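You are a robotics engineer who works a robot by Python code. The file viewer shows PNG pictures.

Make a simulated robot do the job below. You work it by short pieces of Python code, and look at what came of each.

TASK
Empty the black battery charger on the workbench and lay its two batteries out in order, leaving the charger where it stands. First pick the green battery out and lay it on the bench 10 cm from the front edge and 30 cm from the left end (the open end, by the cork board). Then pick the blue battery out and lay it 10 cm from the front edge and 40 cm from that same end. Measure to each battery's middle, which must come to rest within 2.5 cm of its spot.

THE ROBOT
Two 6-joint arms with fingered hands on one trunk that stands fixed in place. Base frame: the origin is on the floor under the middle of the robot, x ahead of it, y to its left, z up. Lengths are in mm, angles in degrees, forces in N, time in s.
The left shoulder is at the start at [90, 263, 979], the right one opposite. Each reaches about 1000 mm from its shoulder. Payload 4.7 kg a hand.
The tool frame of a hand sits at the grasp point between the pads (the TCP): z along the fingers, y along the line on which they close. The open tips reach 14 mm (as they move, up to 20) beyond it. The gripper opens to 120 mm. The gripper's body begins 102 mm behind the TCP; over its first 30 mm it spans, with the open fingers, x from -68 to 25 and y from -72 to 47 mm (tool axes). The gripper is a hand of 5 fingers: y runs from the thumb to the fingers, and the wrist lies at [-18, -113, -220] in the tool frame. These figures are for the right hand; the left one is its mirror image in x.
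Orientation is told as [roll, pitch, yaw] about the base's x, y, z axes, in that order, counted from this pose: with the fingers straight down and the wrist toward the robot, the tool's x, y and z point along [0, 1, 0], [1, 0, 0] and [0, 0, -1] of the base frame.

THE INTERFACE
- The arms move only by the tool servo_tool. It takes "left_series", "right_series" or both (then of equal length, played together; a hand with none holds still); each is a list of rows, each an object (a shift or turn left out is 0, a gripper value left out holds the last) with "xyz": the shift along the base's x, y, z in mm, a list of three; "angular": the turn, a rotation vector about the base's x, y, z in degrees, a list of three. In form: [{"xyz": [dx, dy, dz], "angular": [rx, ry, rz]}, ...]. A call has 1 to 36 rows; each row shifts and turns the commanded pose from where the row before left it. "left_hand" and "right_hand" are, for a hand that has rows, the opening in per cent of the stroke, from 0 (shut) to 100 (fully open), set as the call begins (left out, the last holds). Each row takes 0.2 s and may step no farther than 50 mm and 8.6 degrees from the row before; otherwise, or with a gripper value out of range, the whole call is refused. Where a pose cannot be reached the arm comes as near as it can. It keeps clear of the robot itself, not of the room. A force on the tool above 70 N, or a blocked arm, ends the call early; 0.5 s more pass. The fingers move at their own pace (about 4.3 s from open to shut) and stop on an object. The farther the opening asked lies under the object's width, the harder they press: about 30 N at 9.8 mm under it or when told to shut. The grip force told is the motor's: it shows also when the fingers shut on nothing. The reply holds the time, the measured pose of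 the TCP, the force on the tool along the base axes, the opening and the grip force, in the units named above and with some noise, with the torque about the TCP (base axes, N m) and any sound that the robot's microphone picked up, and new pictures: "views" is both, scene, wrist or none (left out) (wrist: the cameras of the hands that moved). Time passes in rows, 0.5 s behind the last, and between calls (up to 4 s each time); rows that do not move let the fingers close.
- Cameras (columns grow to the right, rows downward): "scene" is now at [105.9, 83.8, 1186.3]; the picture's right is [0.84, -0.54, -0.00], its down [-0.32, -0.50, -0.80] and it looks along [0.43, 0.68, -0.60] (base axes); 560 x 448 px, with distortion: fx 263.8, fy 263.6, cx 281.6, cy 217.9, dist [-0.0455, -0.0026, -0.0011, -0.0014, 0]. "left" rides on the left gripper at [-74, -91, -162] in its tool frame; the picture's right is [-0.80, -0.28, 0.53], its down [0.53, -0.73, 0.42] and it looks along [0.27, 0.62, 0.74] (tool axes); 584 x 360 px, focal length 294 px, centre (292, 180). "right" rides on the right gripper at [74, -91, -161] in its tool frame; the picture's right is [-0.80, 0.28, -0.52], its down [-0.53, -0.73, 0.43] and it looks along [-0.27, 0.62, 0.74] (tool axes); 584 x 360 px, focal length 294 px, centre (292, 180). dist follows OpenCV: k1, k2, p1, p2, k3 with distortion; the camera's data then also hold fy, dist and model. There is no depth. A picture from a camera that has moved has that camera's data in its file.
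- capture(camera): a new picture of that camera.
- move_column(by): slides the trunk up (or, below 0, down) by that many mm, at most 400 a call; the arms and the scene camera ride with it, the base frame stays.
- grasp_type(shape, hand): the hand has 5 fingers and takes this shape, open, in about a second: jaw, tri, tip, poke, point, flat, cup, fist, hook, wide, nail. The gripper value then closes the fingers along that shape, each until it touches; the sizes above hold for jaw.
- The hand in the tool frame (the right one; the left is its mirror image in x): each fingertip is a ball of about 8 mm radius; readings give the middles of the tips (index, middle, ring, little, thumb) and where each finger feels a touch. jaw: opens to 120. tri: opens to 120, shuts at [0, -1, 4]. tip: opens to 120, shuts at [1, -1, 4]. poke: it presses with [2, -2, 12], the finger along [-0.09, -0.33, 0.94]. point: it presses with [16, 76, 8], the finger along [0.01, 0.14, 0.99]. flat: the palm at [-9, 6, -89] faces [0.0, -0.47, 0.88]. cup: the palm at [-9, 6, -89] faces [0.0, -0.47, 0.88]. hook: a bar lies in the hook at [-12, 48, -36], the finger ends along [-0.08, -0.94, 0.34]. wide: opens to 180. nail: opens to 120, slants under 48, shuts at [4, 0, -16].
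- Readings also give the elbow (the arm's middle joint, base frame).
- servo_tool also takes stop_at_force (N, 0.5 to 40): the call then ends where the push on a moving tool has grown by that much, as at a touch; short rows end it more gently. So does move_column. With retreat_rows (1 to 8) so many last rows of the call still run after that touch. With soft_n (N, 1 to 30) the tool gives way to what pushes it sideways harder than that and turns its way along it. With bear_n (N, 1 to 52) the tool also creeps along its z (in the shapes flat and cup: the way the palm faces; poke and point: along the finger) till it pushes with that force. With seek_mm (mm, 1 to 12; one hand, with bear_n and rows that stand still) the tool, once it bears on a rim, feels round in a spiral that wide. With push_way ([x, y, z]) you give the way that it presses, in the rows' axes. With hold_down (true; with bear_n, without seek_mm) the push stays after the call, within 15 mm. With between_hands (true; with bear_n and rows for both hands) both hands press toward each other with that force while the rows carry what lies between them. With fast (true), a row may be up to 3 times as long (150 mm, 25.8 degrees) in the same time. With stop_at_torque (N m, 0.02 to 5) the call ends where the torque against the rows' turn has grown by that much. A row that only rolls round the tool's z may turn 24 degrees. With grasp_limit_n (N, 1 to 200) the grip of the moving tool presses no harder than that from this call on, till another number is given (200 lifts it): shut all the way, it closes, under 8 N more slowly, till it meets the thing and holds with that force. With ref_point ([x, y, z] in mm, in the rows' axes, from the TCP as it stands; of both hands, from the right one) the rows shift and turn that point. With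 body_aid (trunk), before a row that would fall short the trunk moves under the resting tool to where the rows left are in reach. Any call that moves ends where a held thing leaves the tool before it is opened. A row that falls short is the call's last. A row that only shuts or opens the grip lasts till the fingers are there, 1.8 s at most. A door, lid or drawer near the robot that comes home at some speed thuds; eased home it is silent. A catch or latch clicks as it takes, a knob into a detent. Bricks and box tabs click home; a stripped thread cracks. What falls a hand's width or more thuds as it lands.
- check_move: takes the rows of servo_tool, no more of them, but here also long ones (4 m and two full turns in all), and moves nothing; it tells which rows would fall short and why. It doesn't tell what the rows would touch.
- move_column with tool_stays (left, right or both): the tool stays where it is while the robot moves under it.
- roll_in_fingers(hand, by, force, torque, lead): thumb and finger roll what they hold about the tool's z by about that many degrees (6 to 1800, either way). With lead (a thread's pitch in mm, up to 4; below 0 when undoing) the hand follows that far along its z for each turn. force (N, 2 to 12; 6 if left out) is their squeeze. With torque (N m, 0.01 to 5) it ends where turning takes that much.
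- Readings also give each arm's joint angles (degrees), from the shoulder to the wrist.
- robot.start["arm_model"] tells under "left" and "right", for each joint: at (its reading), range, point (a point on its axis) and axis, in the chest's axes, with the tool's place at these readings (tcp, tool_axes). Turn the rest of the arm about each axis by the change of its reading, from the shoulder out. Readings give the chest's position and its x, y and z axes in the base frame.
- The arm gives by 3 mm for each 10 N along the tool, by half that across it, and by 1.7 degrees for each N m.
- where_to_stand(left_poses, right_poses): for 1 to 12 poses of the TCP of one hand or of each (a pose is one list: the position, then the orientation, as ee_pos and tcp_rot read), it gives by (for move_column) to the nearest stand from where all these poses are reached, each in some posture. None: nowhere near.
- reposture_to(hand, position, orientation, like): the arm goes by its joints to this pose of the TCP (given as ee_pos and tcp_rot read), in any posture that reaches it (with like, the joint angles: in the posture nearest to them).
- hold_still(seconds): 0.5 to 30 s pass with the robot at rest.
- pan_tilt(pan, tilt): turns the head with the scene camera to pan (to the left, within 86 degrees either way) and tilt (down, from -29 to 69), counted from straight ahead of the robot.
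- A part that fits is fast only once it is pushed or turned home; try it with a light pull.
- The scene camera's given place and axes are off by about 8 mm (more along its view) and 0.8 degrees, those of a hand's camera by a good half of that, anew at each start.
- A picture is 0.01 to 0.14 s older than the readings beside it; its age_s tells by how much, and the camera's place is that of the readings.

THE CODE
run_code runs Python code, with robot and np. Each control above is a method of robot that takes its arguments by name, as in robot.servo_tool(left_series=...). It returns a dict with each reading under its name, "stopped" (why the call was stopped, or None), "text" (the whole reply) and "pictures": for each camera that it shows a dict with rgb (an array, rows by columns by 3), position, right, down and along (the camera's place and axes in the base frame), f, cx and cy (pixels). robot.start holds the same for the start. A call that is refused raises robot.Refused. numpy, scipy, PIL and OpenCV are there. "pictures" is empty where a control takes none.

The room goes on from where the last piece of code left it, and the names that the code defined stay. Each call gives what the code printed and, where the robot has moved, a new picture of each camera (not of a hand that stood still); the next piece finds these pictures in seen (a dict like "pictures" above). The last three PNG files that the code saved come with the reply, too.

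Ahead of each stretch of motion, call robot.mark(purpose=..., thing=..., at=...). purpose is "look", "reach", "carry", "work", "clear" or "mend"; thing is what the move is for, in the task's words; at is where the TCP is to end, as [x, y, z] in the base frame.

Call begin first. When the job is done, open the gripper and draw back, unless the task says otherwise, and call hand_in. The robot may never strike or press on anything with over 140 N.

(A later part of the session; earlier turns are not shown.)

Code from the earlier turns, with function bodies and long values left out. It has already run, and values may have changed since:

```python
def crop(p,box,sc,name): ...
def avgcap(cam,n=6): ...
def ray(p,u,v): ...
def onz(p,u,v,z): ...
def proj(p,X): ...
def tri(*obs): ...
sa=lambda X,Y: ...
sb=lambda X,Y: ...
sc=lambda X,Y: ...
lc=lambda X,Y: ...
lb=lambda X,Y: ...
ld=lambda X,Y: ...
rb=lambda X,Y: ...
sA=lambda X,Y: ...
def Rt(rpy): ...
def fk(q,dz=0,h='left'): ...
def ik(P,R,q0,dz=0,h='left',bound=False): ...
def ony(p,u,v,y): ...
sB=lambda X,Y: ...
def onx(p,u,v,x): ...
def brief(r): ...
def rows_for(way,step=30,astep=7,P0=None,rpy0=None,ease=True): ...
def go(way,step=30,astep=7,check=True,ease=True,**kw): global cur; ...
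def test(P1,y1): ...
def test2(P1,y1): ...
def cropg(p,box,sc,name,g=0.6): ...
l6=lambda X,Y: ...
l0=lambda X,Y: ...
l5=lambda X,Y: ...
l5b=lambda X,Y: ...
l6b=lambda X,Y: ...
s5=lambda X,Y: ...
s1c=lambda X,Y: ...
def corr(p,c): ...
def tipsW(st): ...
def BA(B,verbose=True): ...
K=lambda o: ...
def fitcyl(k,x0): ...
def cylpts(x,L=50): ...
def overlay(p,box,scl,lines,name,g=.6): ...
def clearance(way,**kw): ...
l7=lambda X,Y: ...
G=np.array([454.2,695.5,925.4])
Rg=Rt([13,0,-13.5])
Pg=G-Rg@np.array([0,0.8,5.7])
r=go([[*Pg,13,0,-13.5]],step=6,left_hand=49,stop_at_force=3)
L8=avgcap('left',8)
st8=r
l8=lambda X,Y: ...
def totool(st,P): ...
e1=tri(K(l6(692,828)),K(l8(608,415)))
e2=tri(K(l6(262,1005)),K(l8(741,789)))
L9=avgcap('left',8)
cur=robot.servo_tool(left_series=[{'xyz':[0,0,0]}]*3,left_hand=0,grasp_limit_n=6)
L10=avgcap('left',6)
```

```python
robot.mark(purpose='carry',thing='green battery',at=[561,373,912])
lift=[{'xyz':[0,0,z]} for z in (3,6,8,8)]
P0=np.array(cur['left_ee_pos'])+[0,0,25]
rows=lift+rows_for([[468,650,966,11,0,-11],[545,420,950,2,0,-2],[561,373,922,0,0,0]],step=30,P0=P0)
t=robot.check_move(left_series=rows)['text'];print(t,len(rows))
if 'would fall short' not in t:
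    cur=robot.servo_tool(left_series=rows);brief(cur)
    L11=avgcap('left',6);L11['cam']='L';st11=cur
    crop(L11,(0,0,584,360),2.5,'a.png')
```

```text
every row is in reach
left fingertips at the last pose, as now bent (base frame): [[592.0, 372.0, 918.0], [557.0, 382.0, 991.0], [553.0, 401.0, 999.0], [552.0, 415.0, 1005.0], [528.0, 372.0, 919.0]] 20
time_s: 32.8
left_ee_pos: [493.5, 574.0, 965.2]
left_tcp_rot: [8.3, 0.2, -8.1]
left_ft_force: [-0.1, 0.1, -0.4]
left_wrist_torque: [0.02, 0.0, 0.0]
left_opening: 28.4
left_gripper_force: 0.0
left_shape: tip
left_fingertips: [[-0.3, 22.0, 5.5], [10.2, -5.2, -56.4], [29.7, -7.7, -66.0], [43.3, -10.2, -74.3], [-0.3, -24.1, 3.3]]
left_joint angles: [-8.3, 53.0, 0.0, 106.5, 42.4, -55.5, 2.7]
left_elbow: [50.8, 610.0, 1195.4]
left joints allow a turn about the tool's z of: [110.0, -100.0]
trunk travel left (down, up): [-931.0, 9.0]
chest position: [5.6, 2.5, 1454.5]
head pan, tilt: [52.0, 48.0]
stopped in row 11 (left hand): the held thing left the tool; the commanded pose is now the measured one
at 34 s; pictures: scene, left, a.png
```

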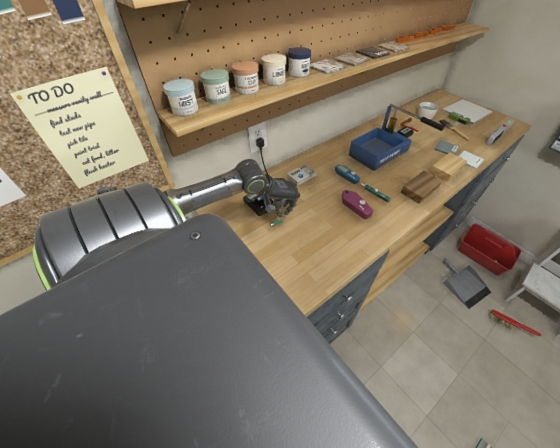

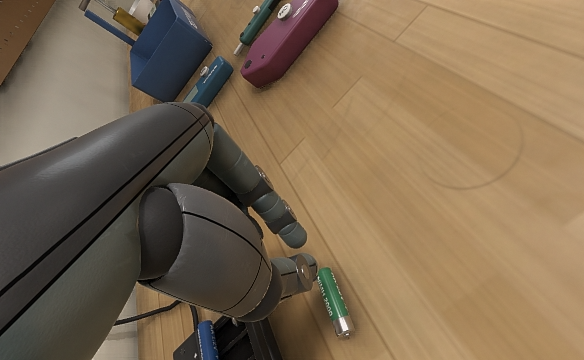

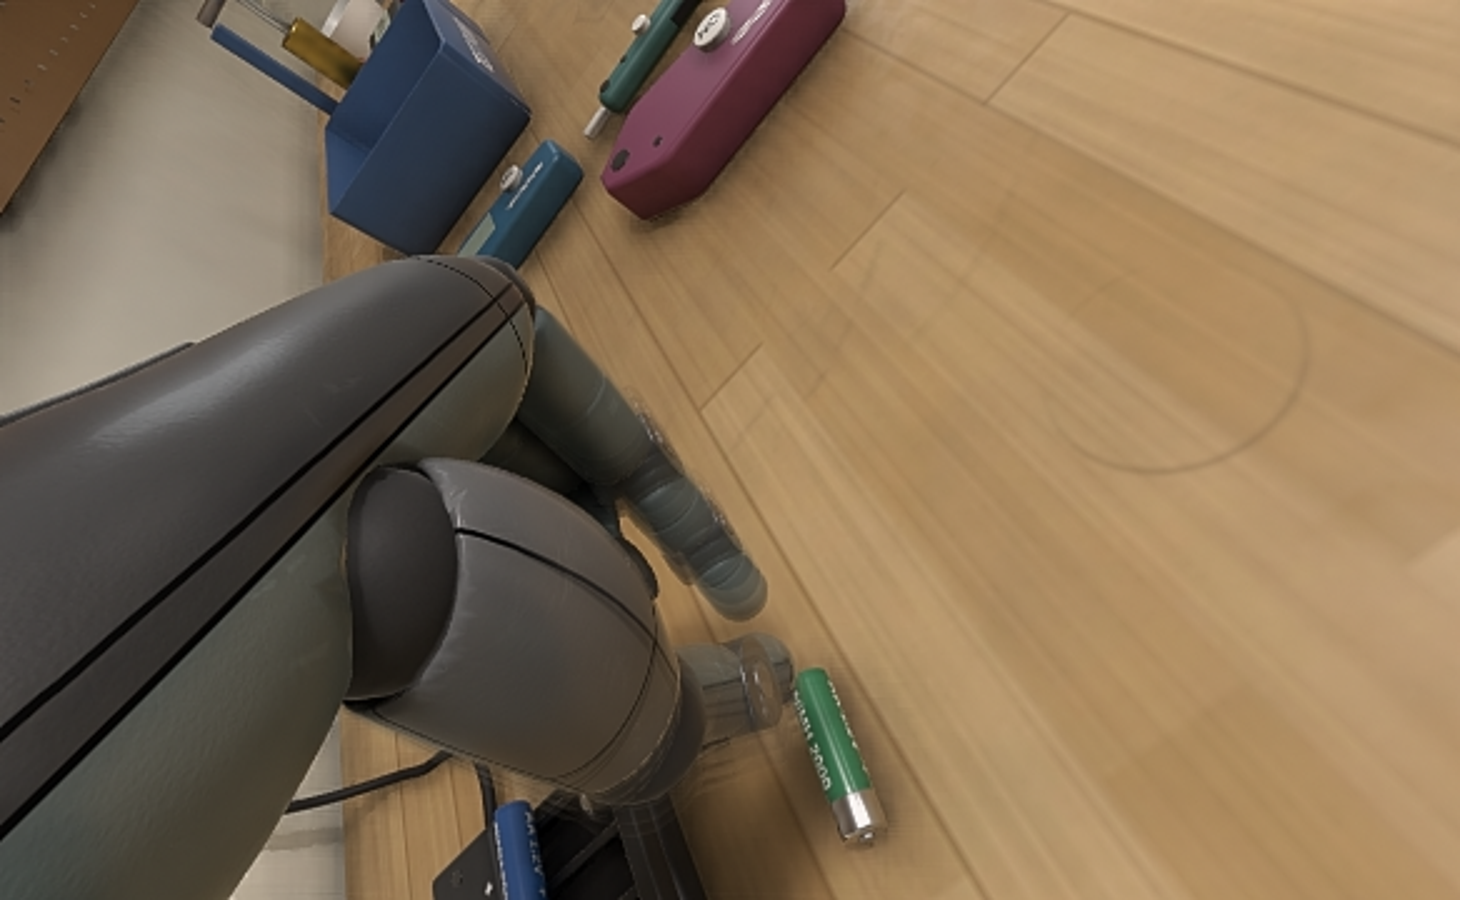

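```python
L11=avgcap('left',6);L11['cam']='L';L11=avgcap('left',8);L11['cam']='L';S11=avgcap('scene',8);S11['cam']='S'
cropg(L11,(160,230,400,360),6,'a.png',.8);cropg(S11,(230,180,320,245),12,'b.png',.8)
print(L11['position'])
```

```text
[ 389.   491.9 1115. ]
at 34 s; pictures: a.png, b.png
```

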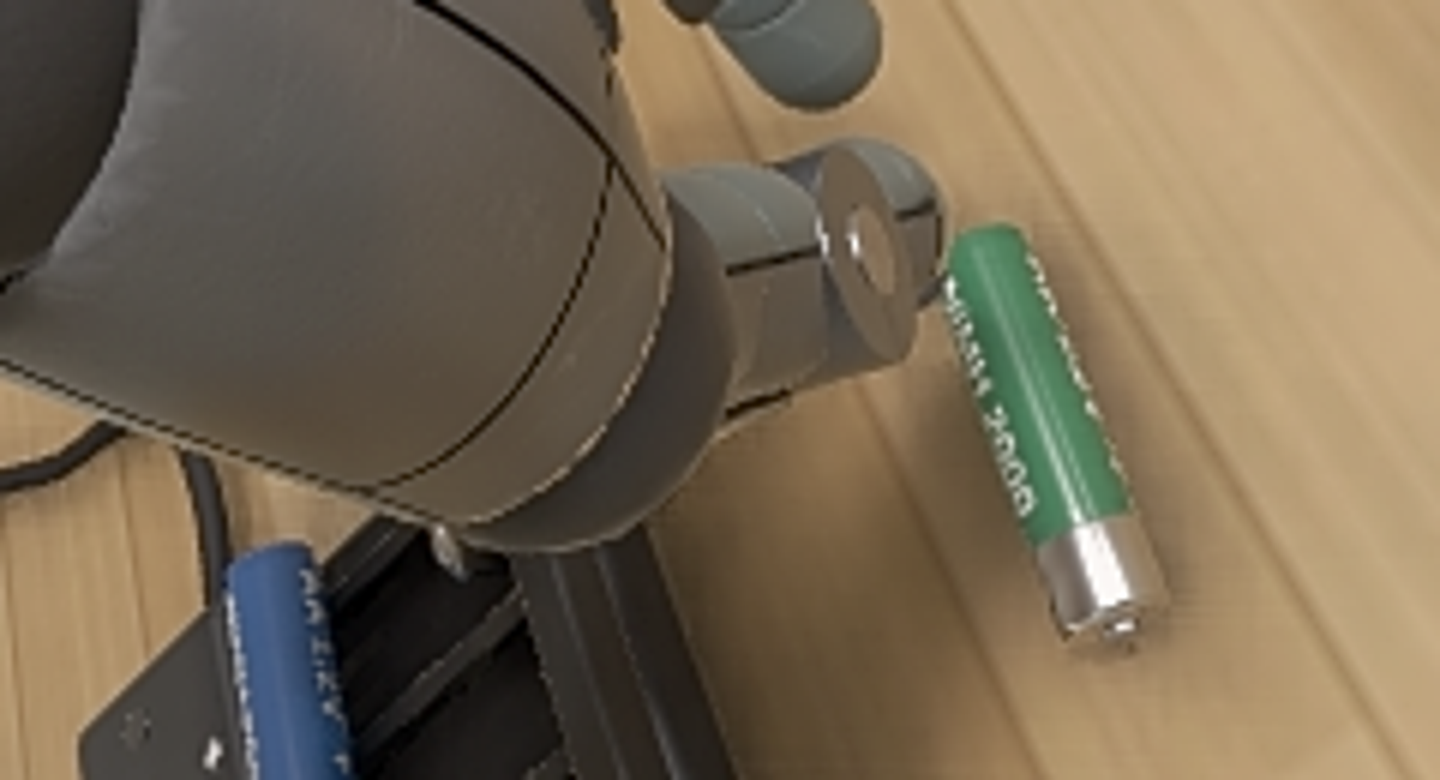

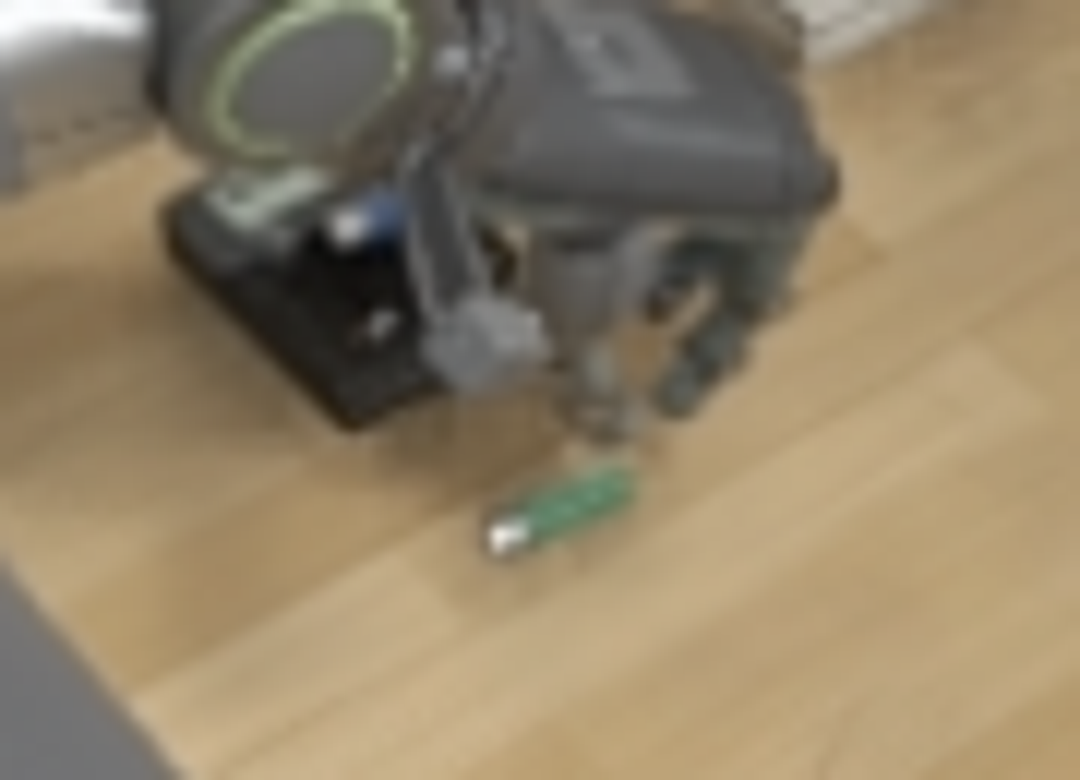

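```python
l11=lambda X,Y:(L11,160+X/6,230+Y/6)
s11=lambda X,Y:(S11,230+X/12-.5,180+Y/12-.5)
for z in (905.3,907):
    a=onz(*K(l11(986,254)),z);b=onz(*K(l11(1113,620)),z);print(a,b,(a+b)/2,np.linalg.norm(a-b),np.degrees(np.arctan2(*(a-b)[[1,0]])),onz(*K(s11(560,510)),z))
print(onz(*K(l11(212,752)),928.5),onz(*K(l11(268,572)),925.3))
robot.mark(purpose='mend',thing='green battery',at=[487,588,905])
cur=robot.grasp_type(shape='nail',hand='left');brief(cur)
```

```text
[494.5 593.  905.3] [448.4 601.2 905.3] [471.5 597.1 905.3] 46.72746131334462 -10.037185934546272 [471.2 596.5 905.3]
[493.6 592.2 907. ] [448.  600.3 907. ] [470.8 596.3 907. ] 46.34583568245385 -10.037185934546319 [470.4 595.4 907. ]
[504.1 738.2 928.5] [523.5 722.1 925.3]
time_s: 34.5
left_ee_pos: [493.7, 574.2, 965.0]
left_tcp_rot: [8.3, 0.2, -8.2]
left_ft_force: [-0.8, -0.1, 0.3]
left_wrist_torque: [0.0, -0.01, 0.02]
left_opening: 110.5
left_gripper_force: 0.1
left_shape: nail
left_fingertips: [[-0.1, 64.7, 4.3], [9.5, -4.3, -56.1], [29.7, -7.7, -66.0], [43.3, -10.2, -74.3], [-0.4, -66.1, 2.9]]
left_joint angles: [-8.2, 53.0, 0.0, 106.4, 42.6, -55.5, 2.6]
left_elbow: [50.8, 610.0, 1195.4]
trunk travel left (down, up): [-931.0, 9.0]
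chest position: [4.7, 4.1, 1454.5]
head pan, tilt: [52.0, 48.0]
at 35 s; pictures: scene, left
```

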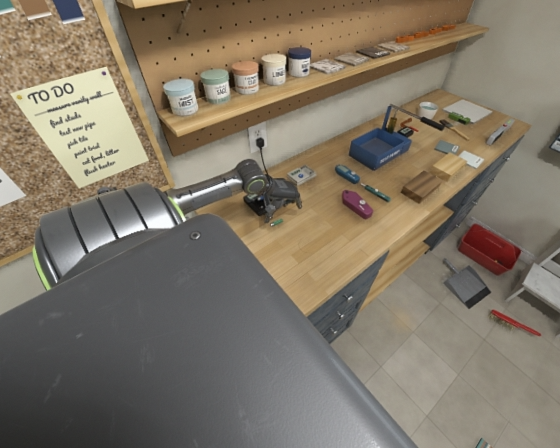

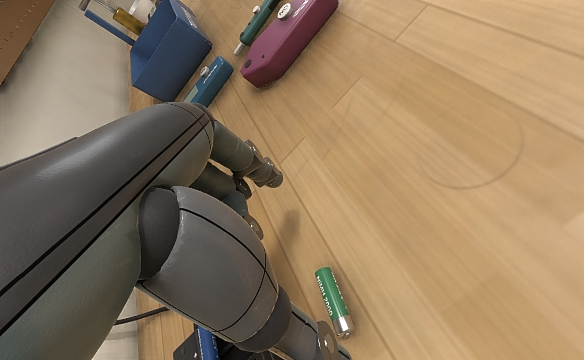

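```python
robot.mark(purpose='mend',thing='green battery',at=[470,596,903])
r=go([[470,595,932,0,0,80]],astep=8,left_hand=20)
if r:
    L12=avgcap('left',8);L12['cam']='L';st12=r
    cropg(L12,(190,150,400,360),6,'a.png',.8)
```

```text
time_s: 38.3
left_ee_pos: [468.9, 596.0, 931.4]
left_tcp_rot: [0.0, 0.0, 80.1]
left_ft_force: [-0.3, -0.5, -0.3]
left_wrist_torque: [-0.02, 0.02, 0.01]
left_opening: 25.1
left_gripper_force: 0.1
left_shape: nail
left_fingertips: [[-2.7, 21.1, -15.2], [10.3, -4.8, -55.8], [29.7, -7.7, -66.0], [43.3, -10.2, -74.3], [-2.7, -22.4, -16.3]]
left_joint angles: [0.4, 35.9, 0.0, 105.4, -0.8, -99.7, 81.7]
left_elbow: [105.5, 518.0, 1109.1]
left joints allow a turn about the tool's z of: [200.0, -20.0]
trunk travel left (down, up): [-931.0, 9.0]
chest position: [5.1, 3.6, 1454.5]
head pan, tilt: [52.0, 48.0]
at 38 s; pictures: scene, left, a.png
```

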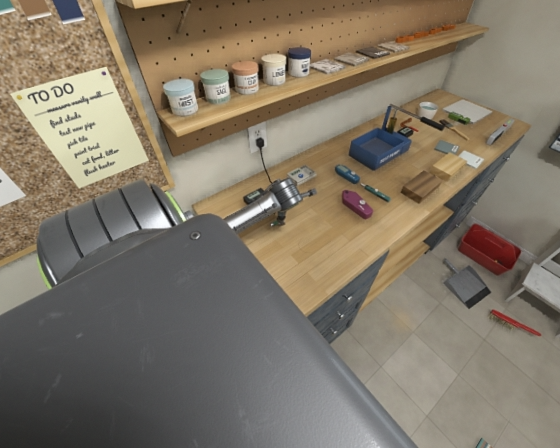

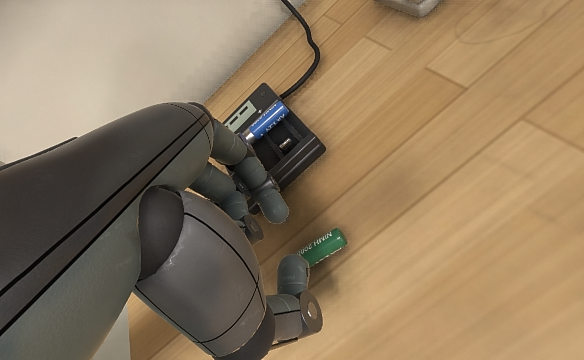

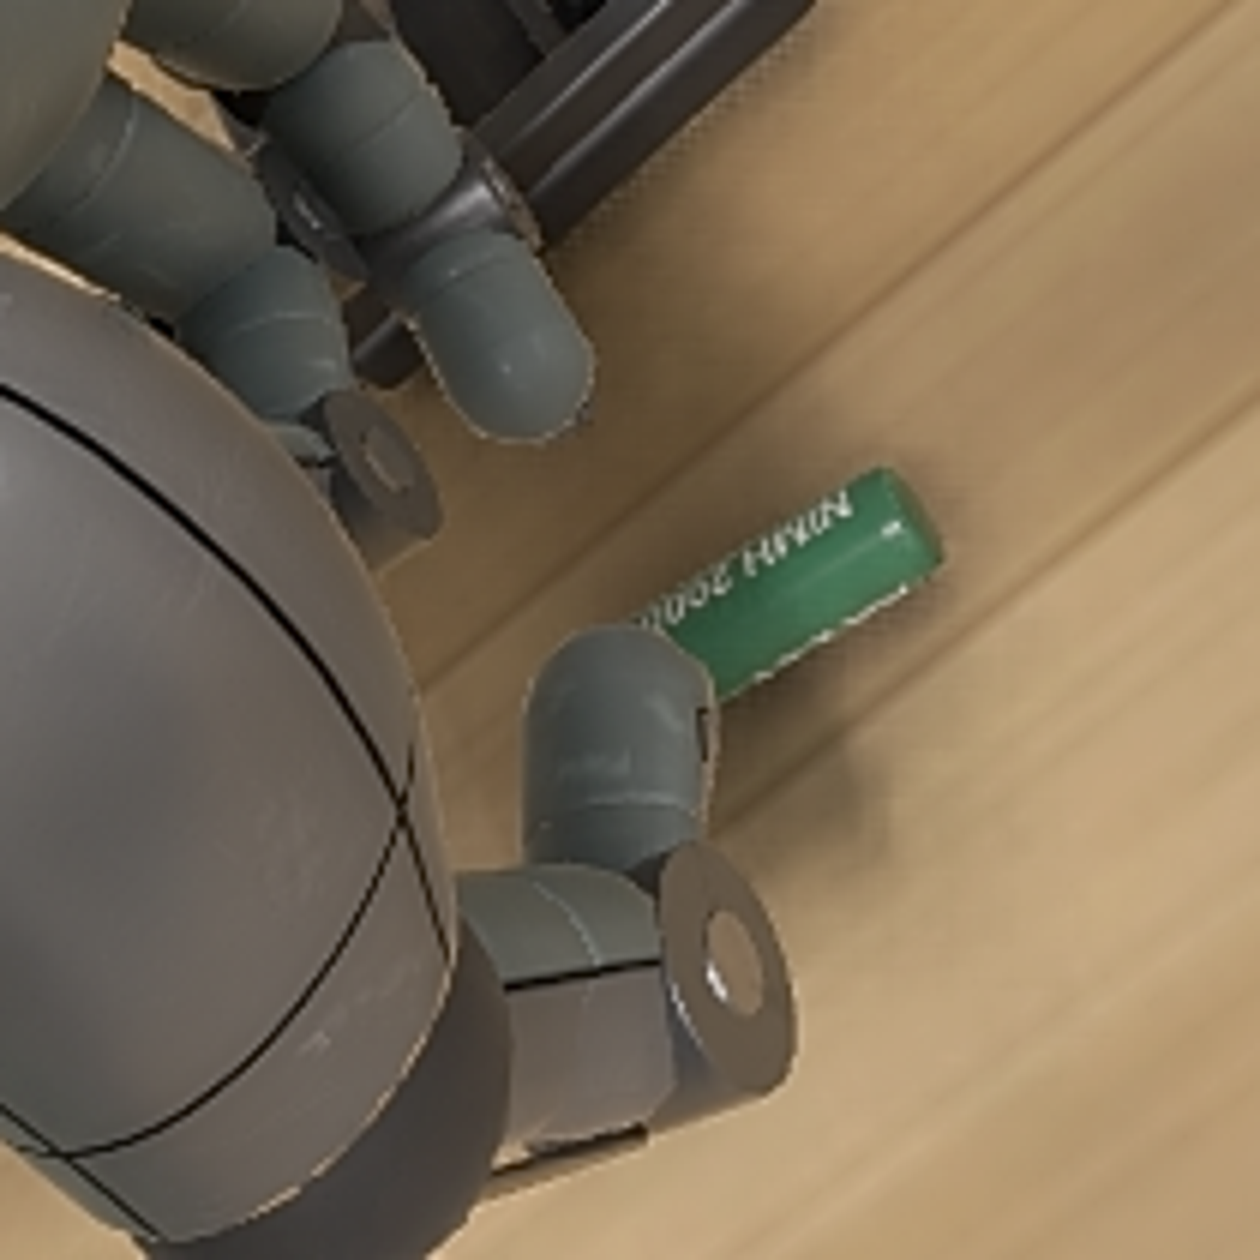

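```python
l12=lambda X,Y:(L12,190+X/6,150+Y/6)
print(tri(K(l12(912,515)),K(l11(986,254))))
for z in (905.3,907):
    a=onz(*K(l12(912,515)),z);u=[onz(*K(l12(*q)),z) for q in [(630,617),(875,467),(720,698),(940,570)]]
    d=(u[1]-u[0])/np.linalg.norm(u[1]-u[0])+(u[3]-u[2])/np.linalg.norm(u[3]-u[2]);d/=np.linalg.norm(d)
    print(a,np.degrees(np.arctan2(d[1],d[0])),a-24.5*d,totool(st12,a-24.5*d))
cropg(L12,(205,70,345,210),9,'a.png')
```

```text
(array([494.3, 593.1, 905.9]), [np.float64(0.3), np.float64(0.3)])
[494.2 593.7 905.3] -9.148321533086738 [470.  597.6 905.3] [-0.8  1.8 26.1]
[494.4 592.8 907. ] -9.148321533086772 [470.3 596.7 907. ] [-1.2  0.9 24.4]
at 38 s; pictures: a.png
```

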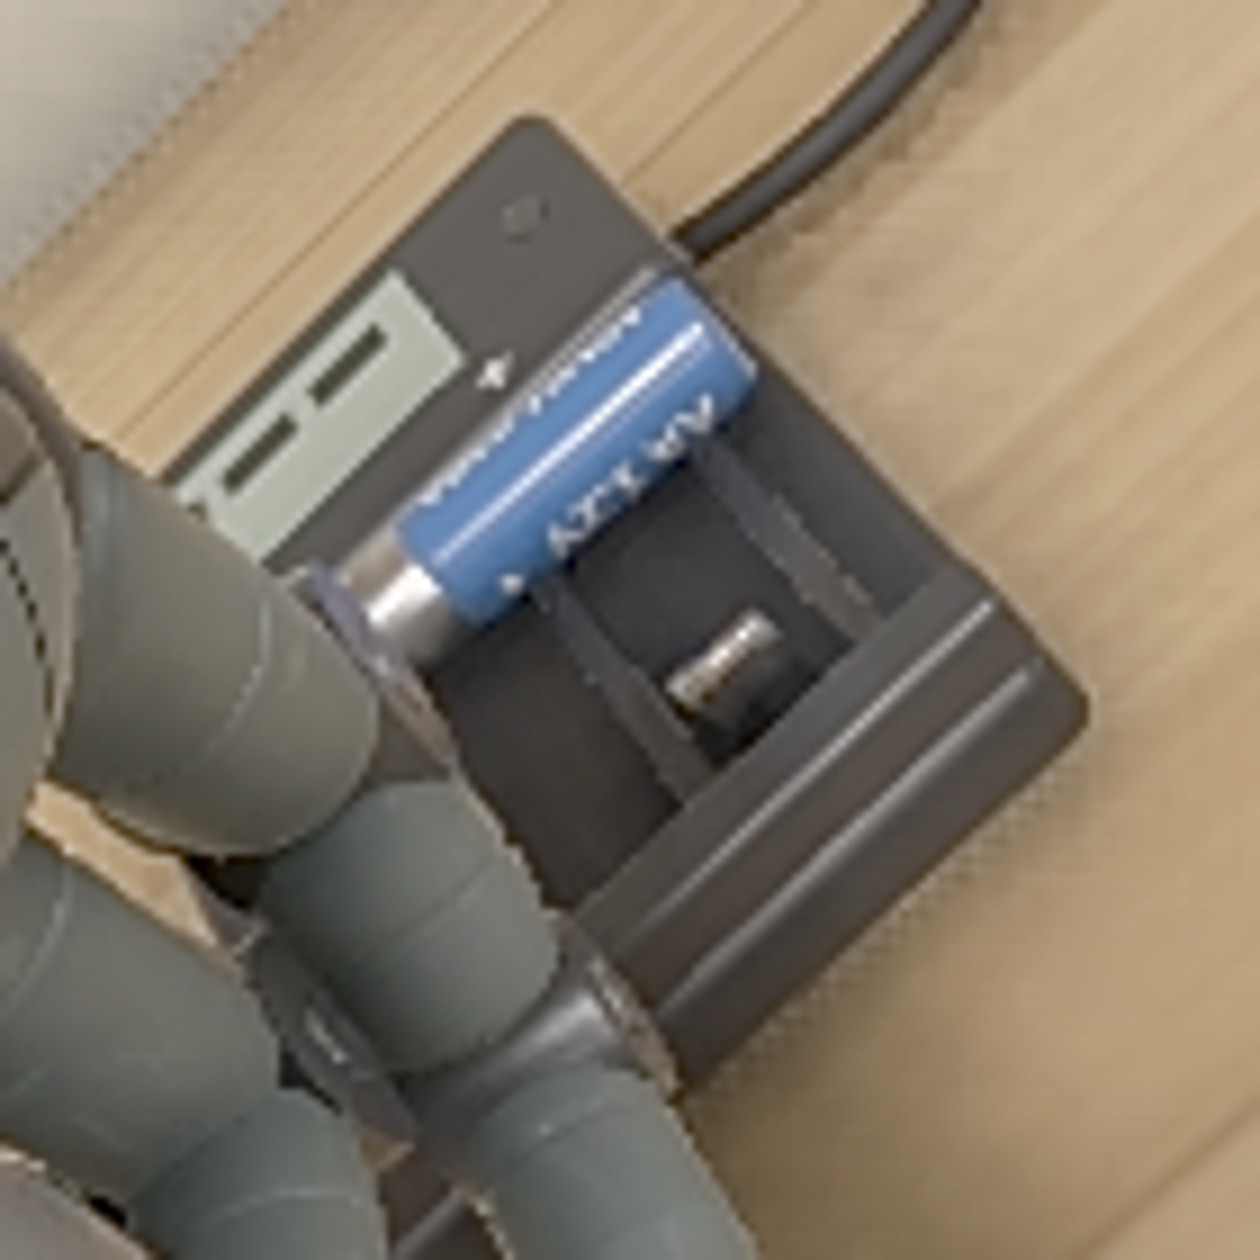

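```python
robot.mark(purpose='mend',thing='green battery',at=[467.3,597.8,892])
r=go([[467.3,597.8,897,0,0,80.6]],step=6,stop_at_force=3)
cur=robot.servo_tool(left_series=[{'xyz':[0,0,0]}]*4,bear_n=3);brief(cur)
L13=avgcap('left',6);L13['cam']='L';st13=cur
cropg(L13,(190,150,400,360),6,'a.png',.8)
```

```text
time_s: 40.4
left_ee_pos: [467.2, 597.9, 897.2]
left_tcp_rot: [0.2, 0.1, 80.6]
left_ft_force: [-0.1, 0.5, -0.3]
left_wrist_torque: [0.01, 0.02, -0.01]
left_opening: 25.1
left_gripper_force: 0.1
left_shape: nail
left_fingertips: [[-2.7, 21.1, -15.2], [10.3, -4.8, -55.8], [29.7, -7.7, -66.0], [43.3, -10.2, -74.3], [-2.7, -22.4, -16.3]]
left_joint angles: [-0.1, 33.3, 0.0, 100.7, -3.3, -95.0, 81.8]
left_elbow: [101.6, 501.6, 1099.2]
left joints allow a turn about the tool's z of: [210.0, -30.0]
trunk travel left (down, up): [-931.0, 9.0]
chest position: [5.0, 3.6, 1454.5]
head pan, tilt: [52.0, 48.0]
time_s: 41.4
left_ee_pos: [468.5, 596.6, 892.7]
left_tcp_rot: [0.2, 0.1, 80.6]
left_ft_force: [0.6, 0.5, 0.5]
left_mean force: [0.12, 0.1, -0.08]
left_wrist_torque: [0.01, 0.0, -0.01]
left_opening: 25.2
left_gripper_force: 0.1
left_shape: nail
left_fingertips: [[-2.7, 21.1, -15.2], [10.3, -4.8, -55.8], [29.7, -7.7, -66.0], [43.3, -10.2, -74.3], [-2.7, -22.4, -16.3]]
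left_touch: [[-7.0, 15.8, -6.3], -, -, -, -]
left_joint angles: [-0.1, 33.0, 0.0, 100.1, -3.7, -94.4, 81.7]
left_elbow: [101.5, 497.4, 1095.7]
left joints allow a turn about the tool's z of: [210.0, -40.0]
trunk travel left (down, up): [-931.0, 9.0]
chest position: [5.2, 2.4, 1454.1]
head pan, tilt: [52.0, 48.0]
at 41 s; pictures: scene, left, a.png
```

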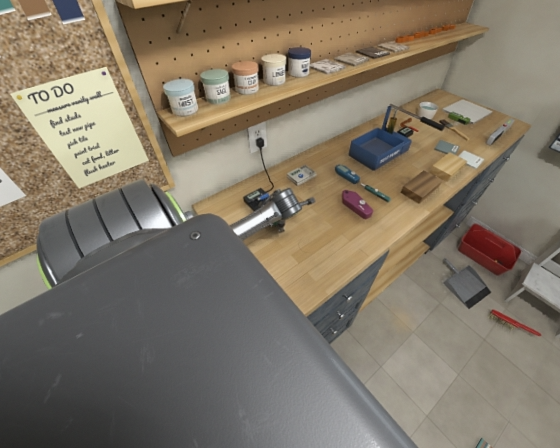

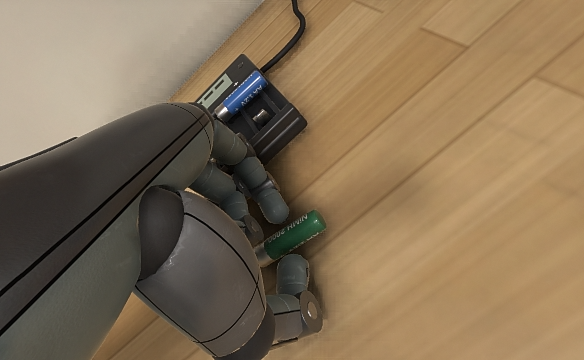

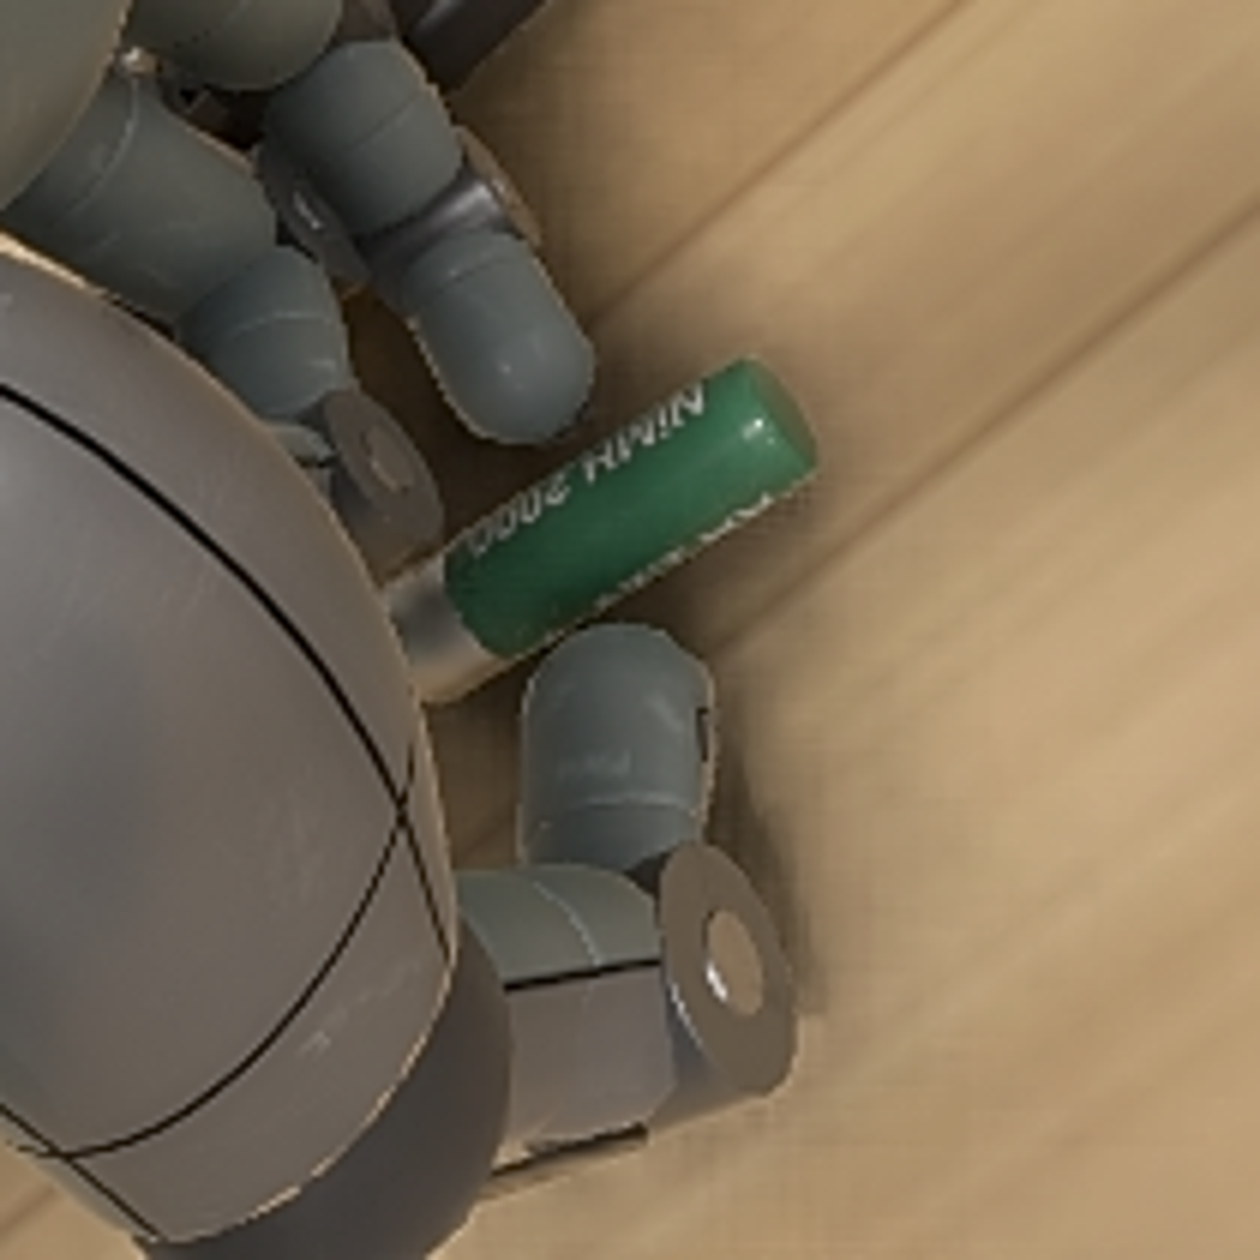

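```python
cur=robot.servo_tool(left_series=[{'xyz':[0,0,0]}]*2,bear_n=3);print(cur['left_ee_pos'],cur['left_ft_force'],cur.get('left_touch'))
cur=robot.servo_tool(left_series=[{'xyz':[0,0,0]}]*5,left_hand=0,grasp_limit_n=5,bear_n=3);brief(cur)
L14=avgcap('left',6);L14['cam']='L';st14=cur
cropg(L14,(190,150,400,360),6,'a.png',.8)
```

```text
[468.0, 596.7, 892.3] [0.8, -0.3, 3.9] [[-6.7, 14.5, -6.8], None, None, None, None]
time_s: 44.5
left_ee_pos: [466.8, 596.9, 892.6]
left_tcp_rot: [0.1, 0.0, 80.6]
left_ft_force: [-0.7, 0.1, 4.0]
left_mean force: [-0.22, 0.07, 2.25]
left_wrist_torque: [0.0, -0.02, 0.01]
left_opening: 9.8
left_gripper_force: 5.6
left_shape: nail
left_fingertips: [[-3.3, 11.9, -16.1], [10.2, -3.4, -68.1], [29.6, -6.9, -74.9], [43.5, -8.7, -82.1], [-2.4, -14.8, -16.8]]
left_touch: [[-4.6, 9.6, -12.5], -, -, -, [-2.3, -8.8, -15.6]]
left_joint angles: [-0.2, 32.9, 0.0, 100.0, -3.9, -94.1, 81.8]
left_elbow: [98.1, 500.4, 1096.8]
left joints allow a turn about the tool's z of: [210.0, -40.0]
trunk travel left (down, up): [-931.0, 9.0]
chest position: [4.8, 1.9, 1454.1]
head pan, tilt: [52.0, 48.0]
at 44 s; pictures: scene, left, a.png
```

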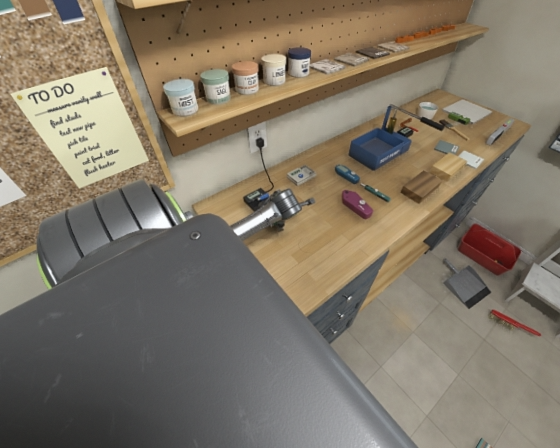

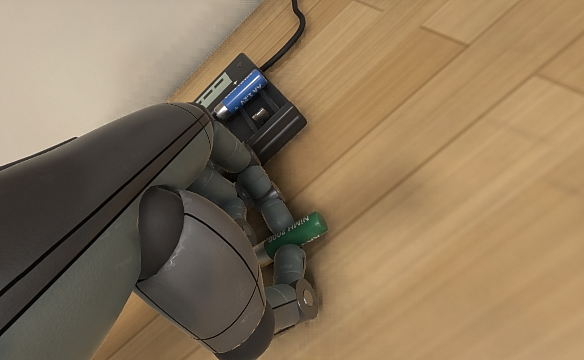

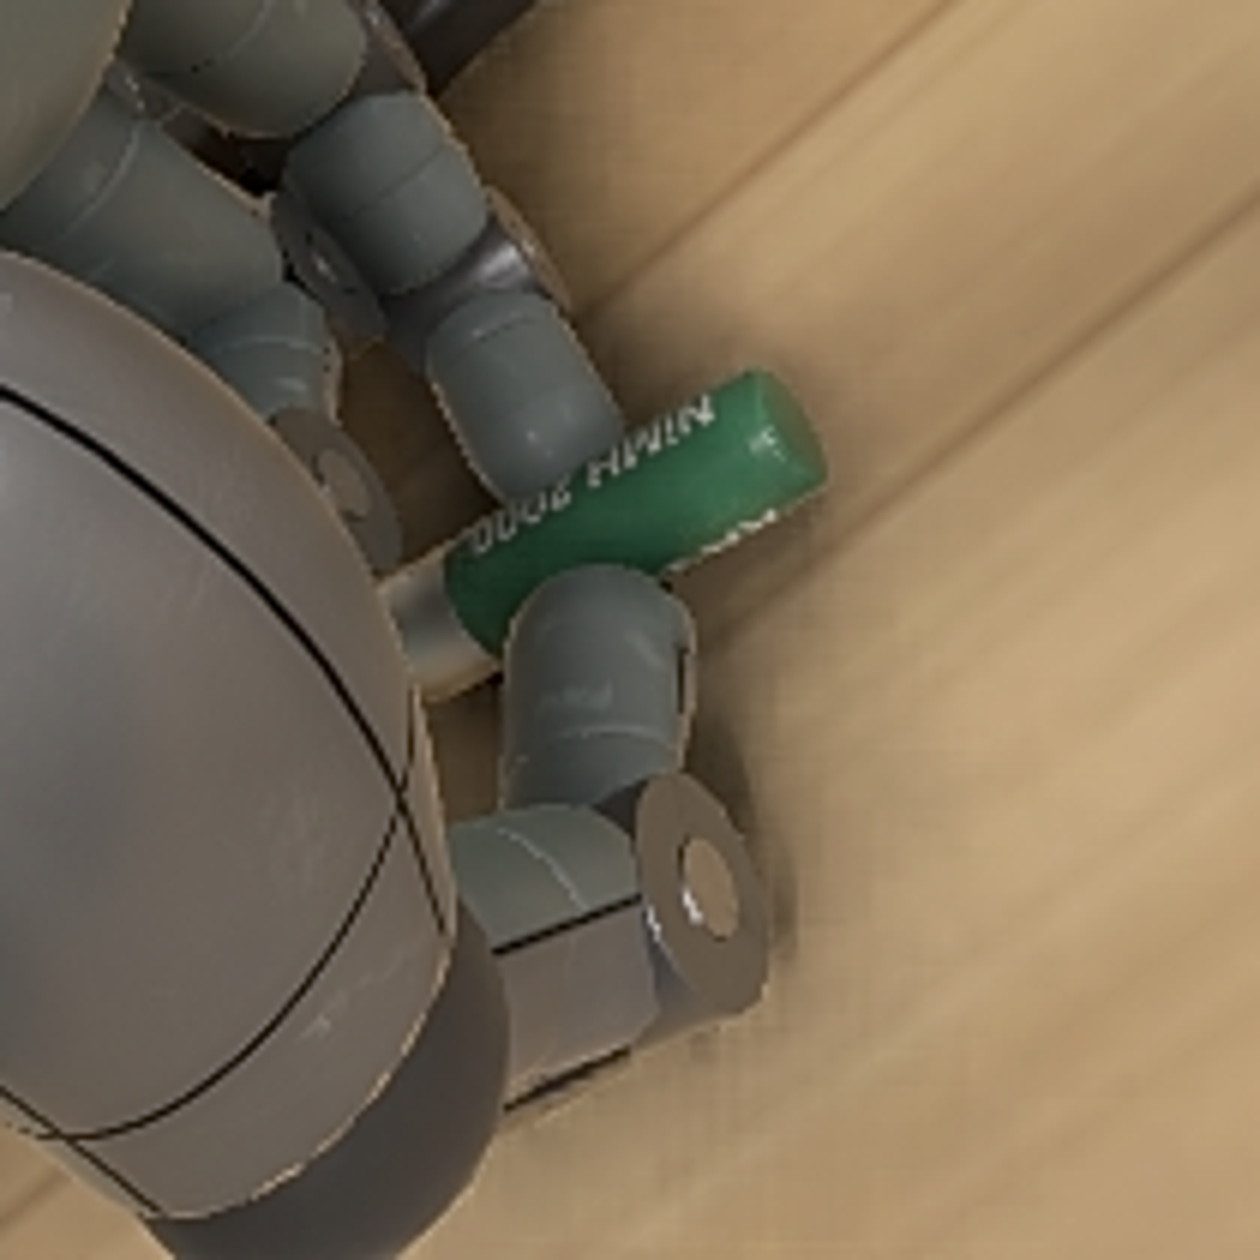

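```python
robot.mark(purpose='carry',thing='green battery',at=[557,374,893])
lift=[{'xyz':[0,0,z]} for z in (4,8)]
P0=np.array(cur['left_ee_pos'])+[0,0,11.3]
rows=lift+rows_for([[510,490,909,0,0,85],[550,392,903,0,0,89],[557,374,896,0,0,90]],step=30,P0=P0)
t=robot.check_move(left_series=rows)['text'];print(t,len(rows))
if 'would fall short' not in t:
    cur=robot.servo_tool(left_series=rows,views='wrist');brief(cur)
    L15=cur['pictures']['left'];L15['cam']='L';st15=cur
    cropg(L15,(190,150,400,360),6,'a.png',.8)
```

```text
every row is in reach
left fingertips at the last pose, as now bent (base frame): [[561.0, 386.0, 912.0], [547.0, 370.0, 964.0], [527.0, 367.0, 971.0], [514.0, 366.0, 978.0], [560.0, 359.0, 913.0]] 13
time_s: 47.8
left_ee_pos: [556.8, 373.8, 896.0]
left_tcp_rot: [0.1, 0.2, 89.9]
left_ft_force: [0.2, 0.5, -0.1]
left_wrist_torque: [-0.01, 0.02, -0.02]
left_opening: 9.5
left_gripper_force: 4.9
left_shape: nail
left_fingertips: [[-3.5, 12.1, -14.9], [9.4, -3.1, -68.3], [29.4, -5.0, -77.0], [44.4, -6.5, -83.1], [-2.4, -14.8, -16.8]]
left_touch: [[-3.9, 4.8, -16.1], -, -, -, [-3.2, -8.4, -16.6]]
left_joint angles: [15.2, 3.2, 0.0, 93.1, -34.9, -106.7, 82.8]
left_elbow: [215.5, 284.3, 1054.2]
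left joints allow a turn about the tool's z of: [210.0, -10.0]
trunk travel left (down, up): [-931.0, 9.0]
chest position: [5.9, 2.8, 1454.3]
head pan, tilt: [52.0, 48.0]
at 48 s; pictures: scene, left, a.png
```

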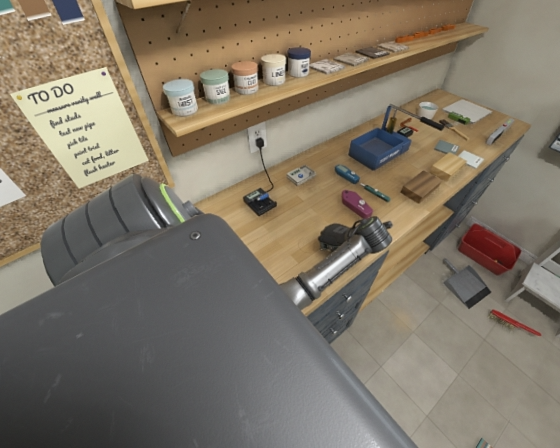

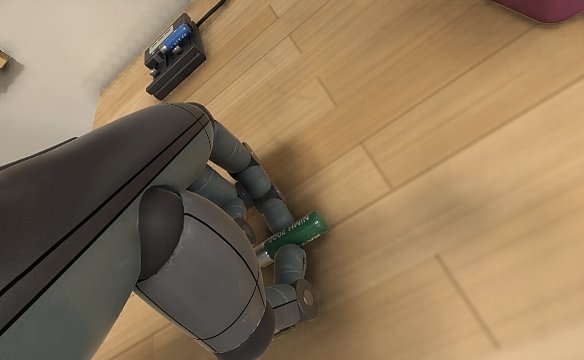

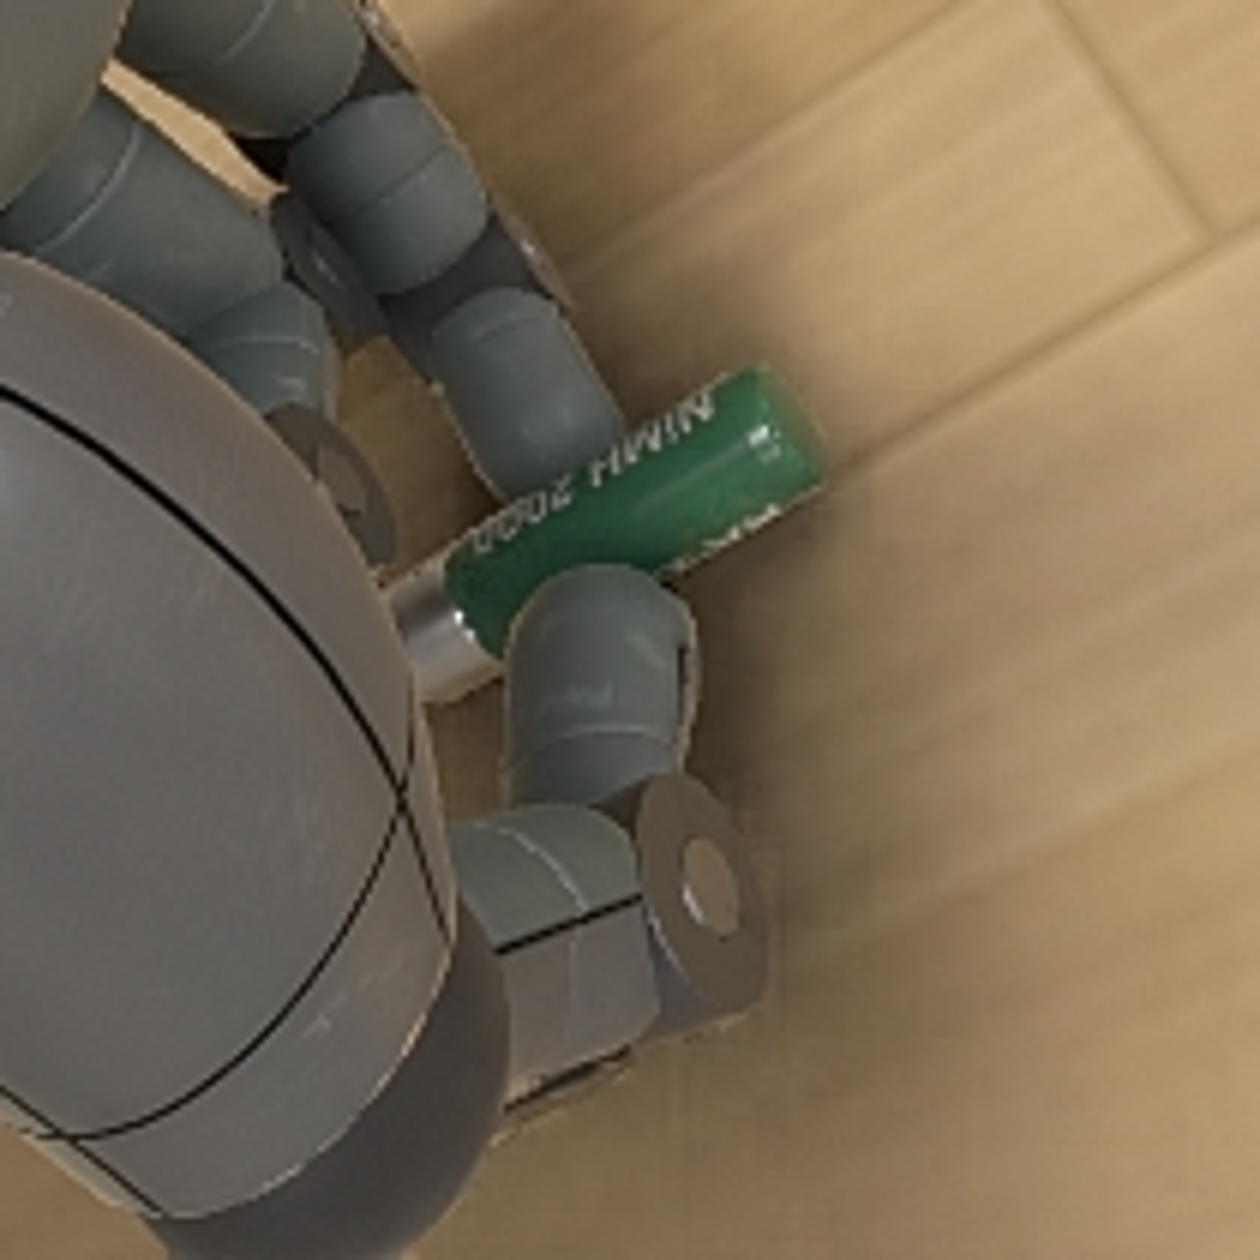

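```python
cur=robot.servo_tool(left_series=[{'xyz':[0,0,-z]} for z in (1,1,.6,.5,.5,.5,.5,.5)],stop_at_force=1.5);brief(cur)
robot.mark(purpose='clear',thing='green battery',at=[557,374,925])
cur=robot.servo_tool(left_series=[{'xyz':[0,0,0]}]*2,left_hand=20);brief(cur)
L16=avgcap('left',4);L16['cam']='L';st16=cur
cropg(L16,(190,150,400,360),6,'a.png',.8)
```

```text
time_s: 49.8
left_ee_pos: [557.4, 374.7, 892.2]
left_tcp_rot: [0.1, 0.1, 89.7]
left_ft_force: [0.0, 1.6, 0.8]
left_wrist_torque: [0.01, -0.01, -0.01]
left_opening: 9.6
left_gripper_force: 5.1
left_shape: nail
left_fingertips: [[-3.5, 12.1, -14.9], [9.4, -3.1, -68.3], [29.4, -5.0, -77.0], [44.4, -6.5, -83.1], [-2.4, -14.8, -16.8]]
left_touch: [[-4.5, 6.6, -13.8], -, -, -, [-3.6, -8.0, -17.3]]
left_joint angles: [15.1, 3.3, 0.0, 92.8, -34.7, -106.4, 83.0]
left_elbow: [215.1, 284.0, 1051.5]
left joints allow a turn about the tool's z of: [210.0, -10.0]
trunk travel left (down, up): [-931.0, 9.0]
chest position: [6.3, 2.6, 1454.2]
head pan, tilt: [52.0, 48.0]
stopped in row 8 (left hand): the force on the tool changed by as much as was asked; the commanded pose now lies on the row's line, as far along as the tool got
time_s: 51.7
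left_ee_pos: [556.8, 374.0, 895.1]
left_tcp_rot: [0.1, 0.0, 89.9]
left_ft_force: [-0.4, 0.3, 2.6]
left_mean force: [-0.06, 0.05, 1.47]
left_wrist_torque: [0.05, -0.01, 0.03]
left_opening: 25.9
left_gripper_force: 0.1
left_shape: nail
left_fingertips: [[-2.9, 20.9, -15.3], [10.6, -4.2, -56.7], [30.7, -8.5, -66.6], [43.2, -10.1, -73.9], [-2.9, -22.4, -16.7]]
left_touch: [[-6.1, 17.0, -5.6], -, -, -, -]
left_joint angles: [15.1, 3.2, 0.0, 92.8, -34.9, -106.4, 83.0]
left_elbow: [214.5, 286.8, 1049.6]
left joints allow a turn about the tool's z of: [210.0, -10.0]
trunk travel left (down, up): [-931.0, 9.0]
chest position: [5.7, 2.5, 1454.3]
head pan, tilt: [52.0, 48.0]
at 52 s; pictures: scene, left, a.png
```

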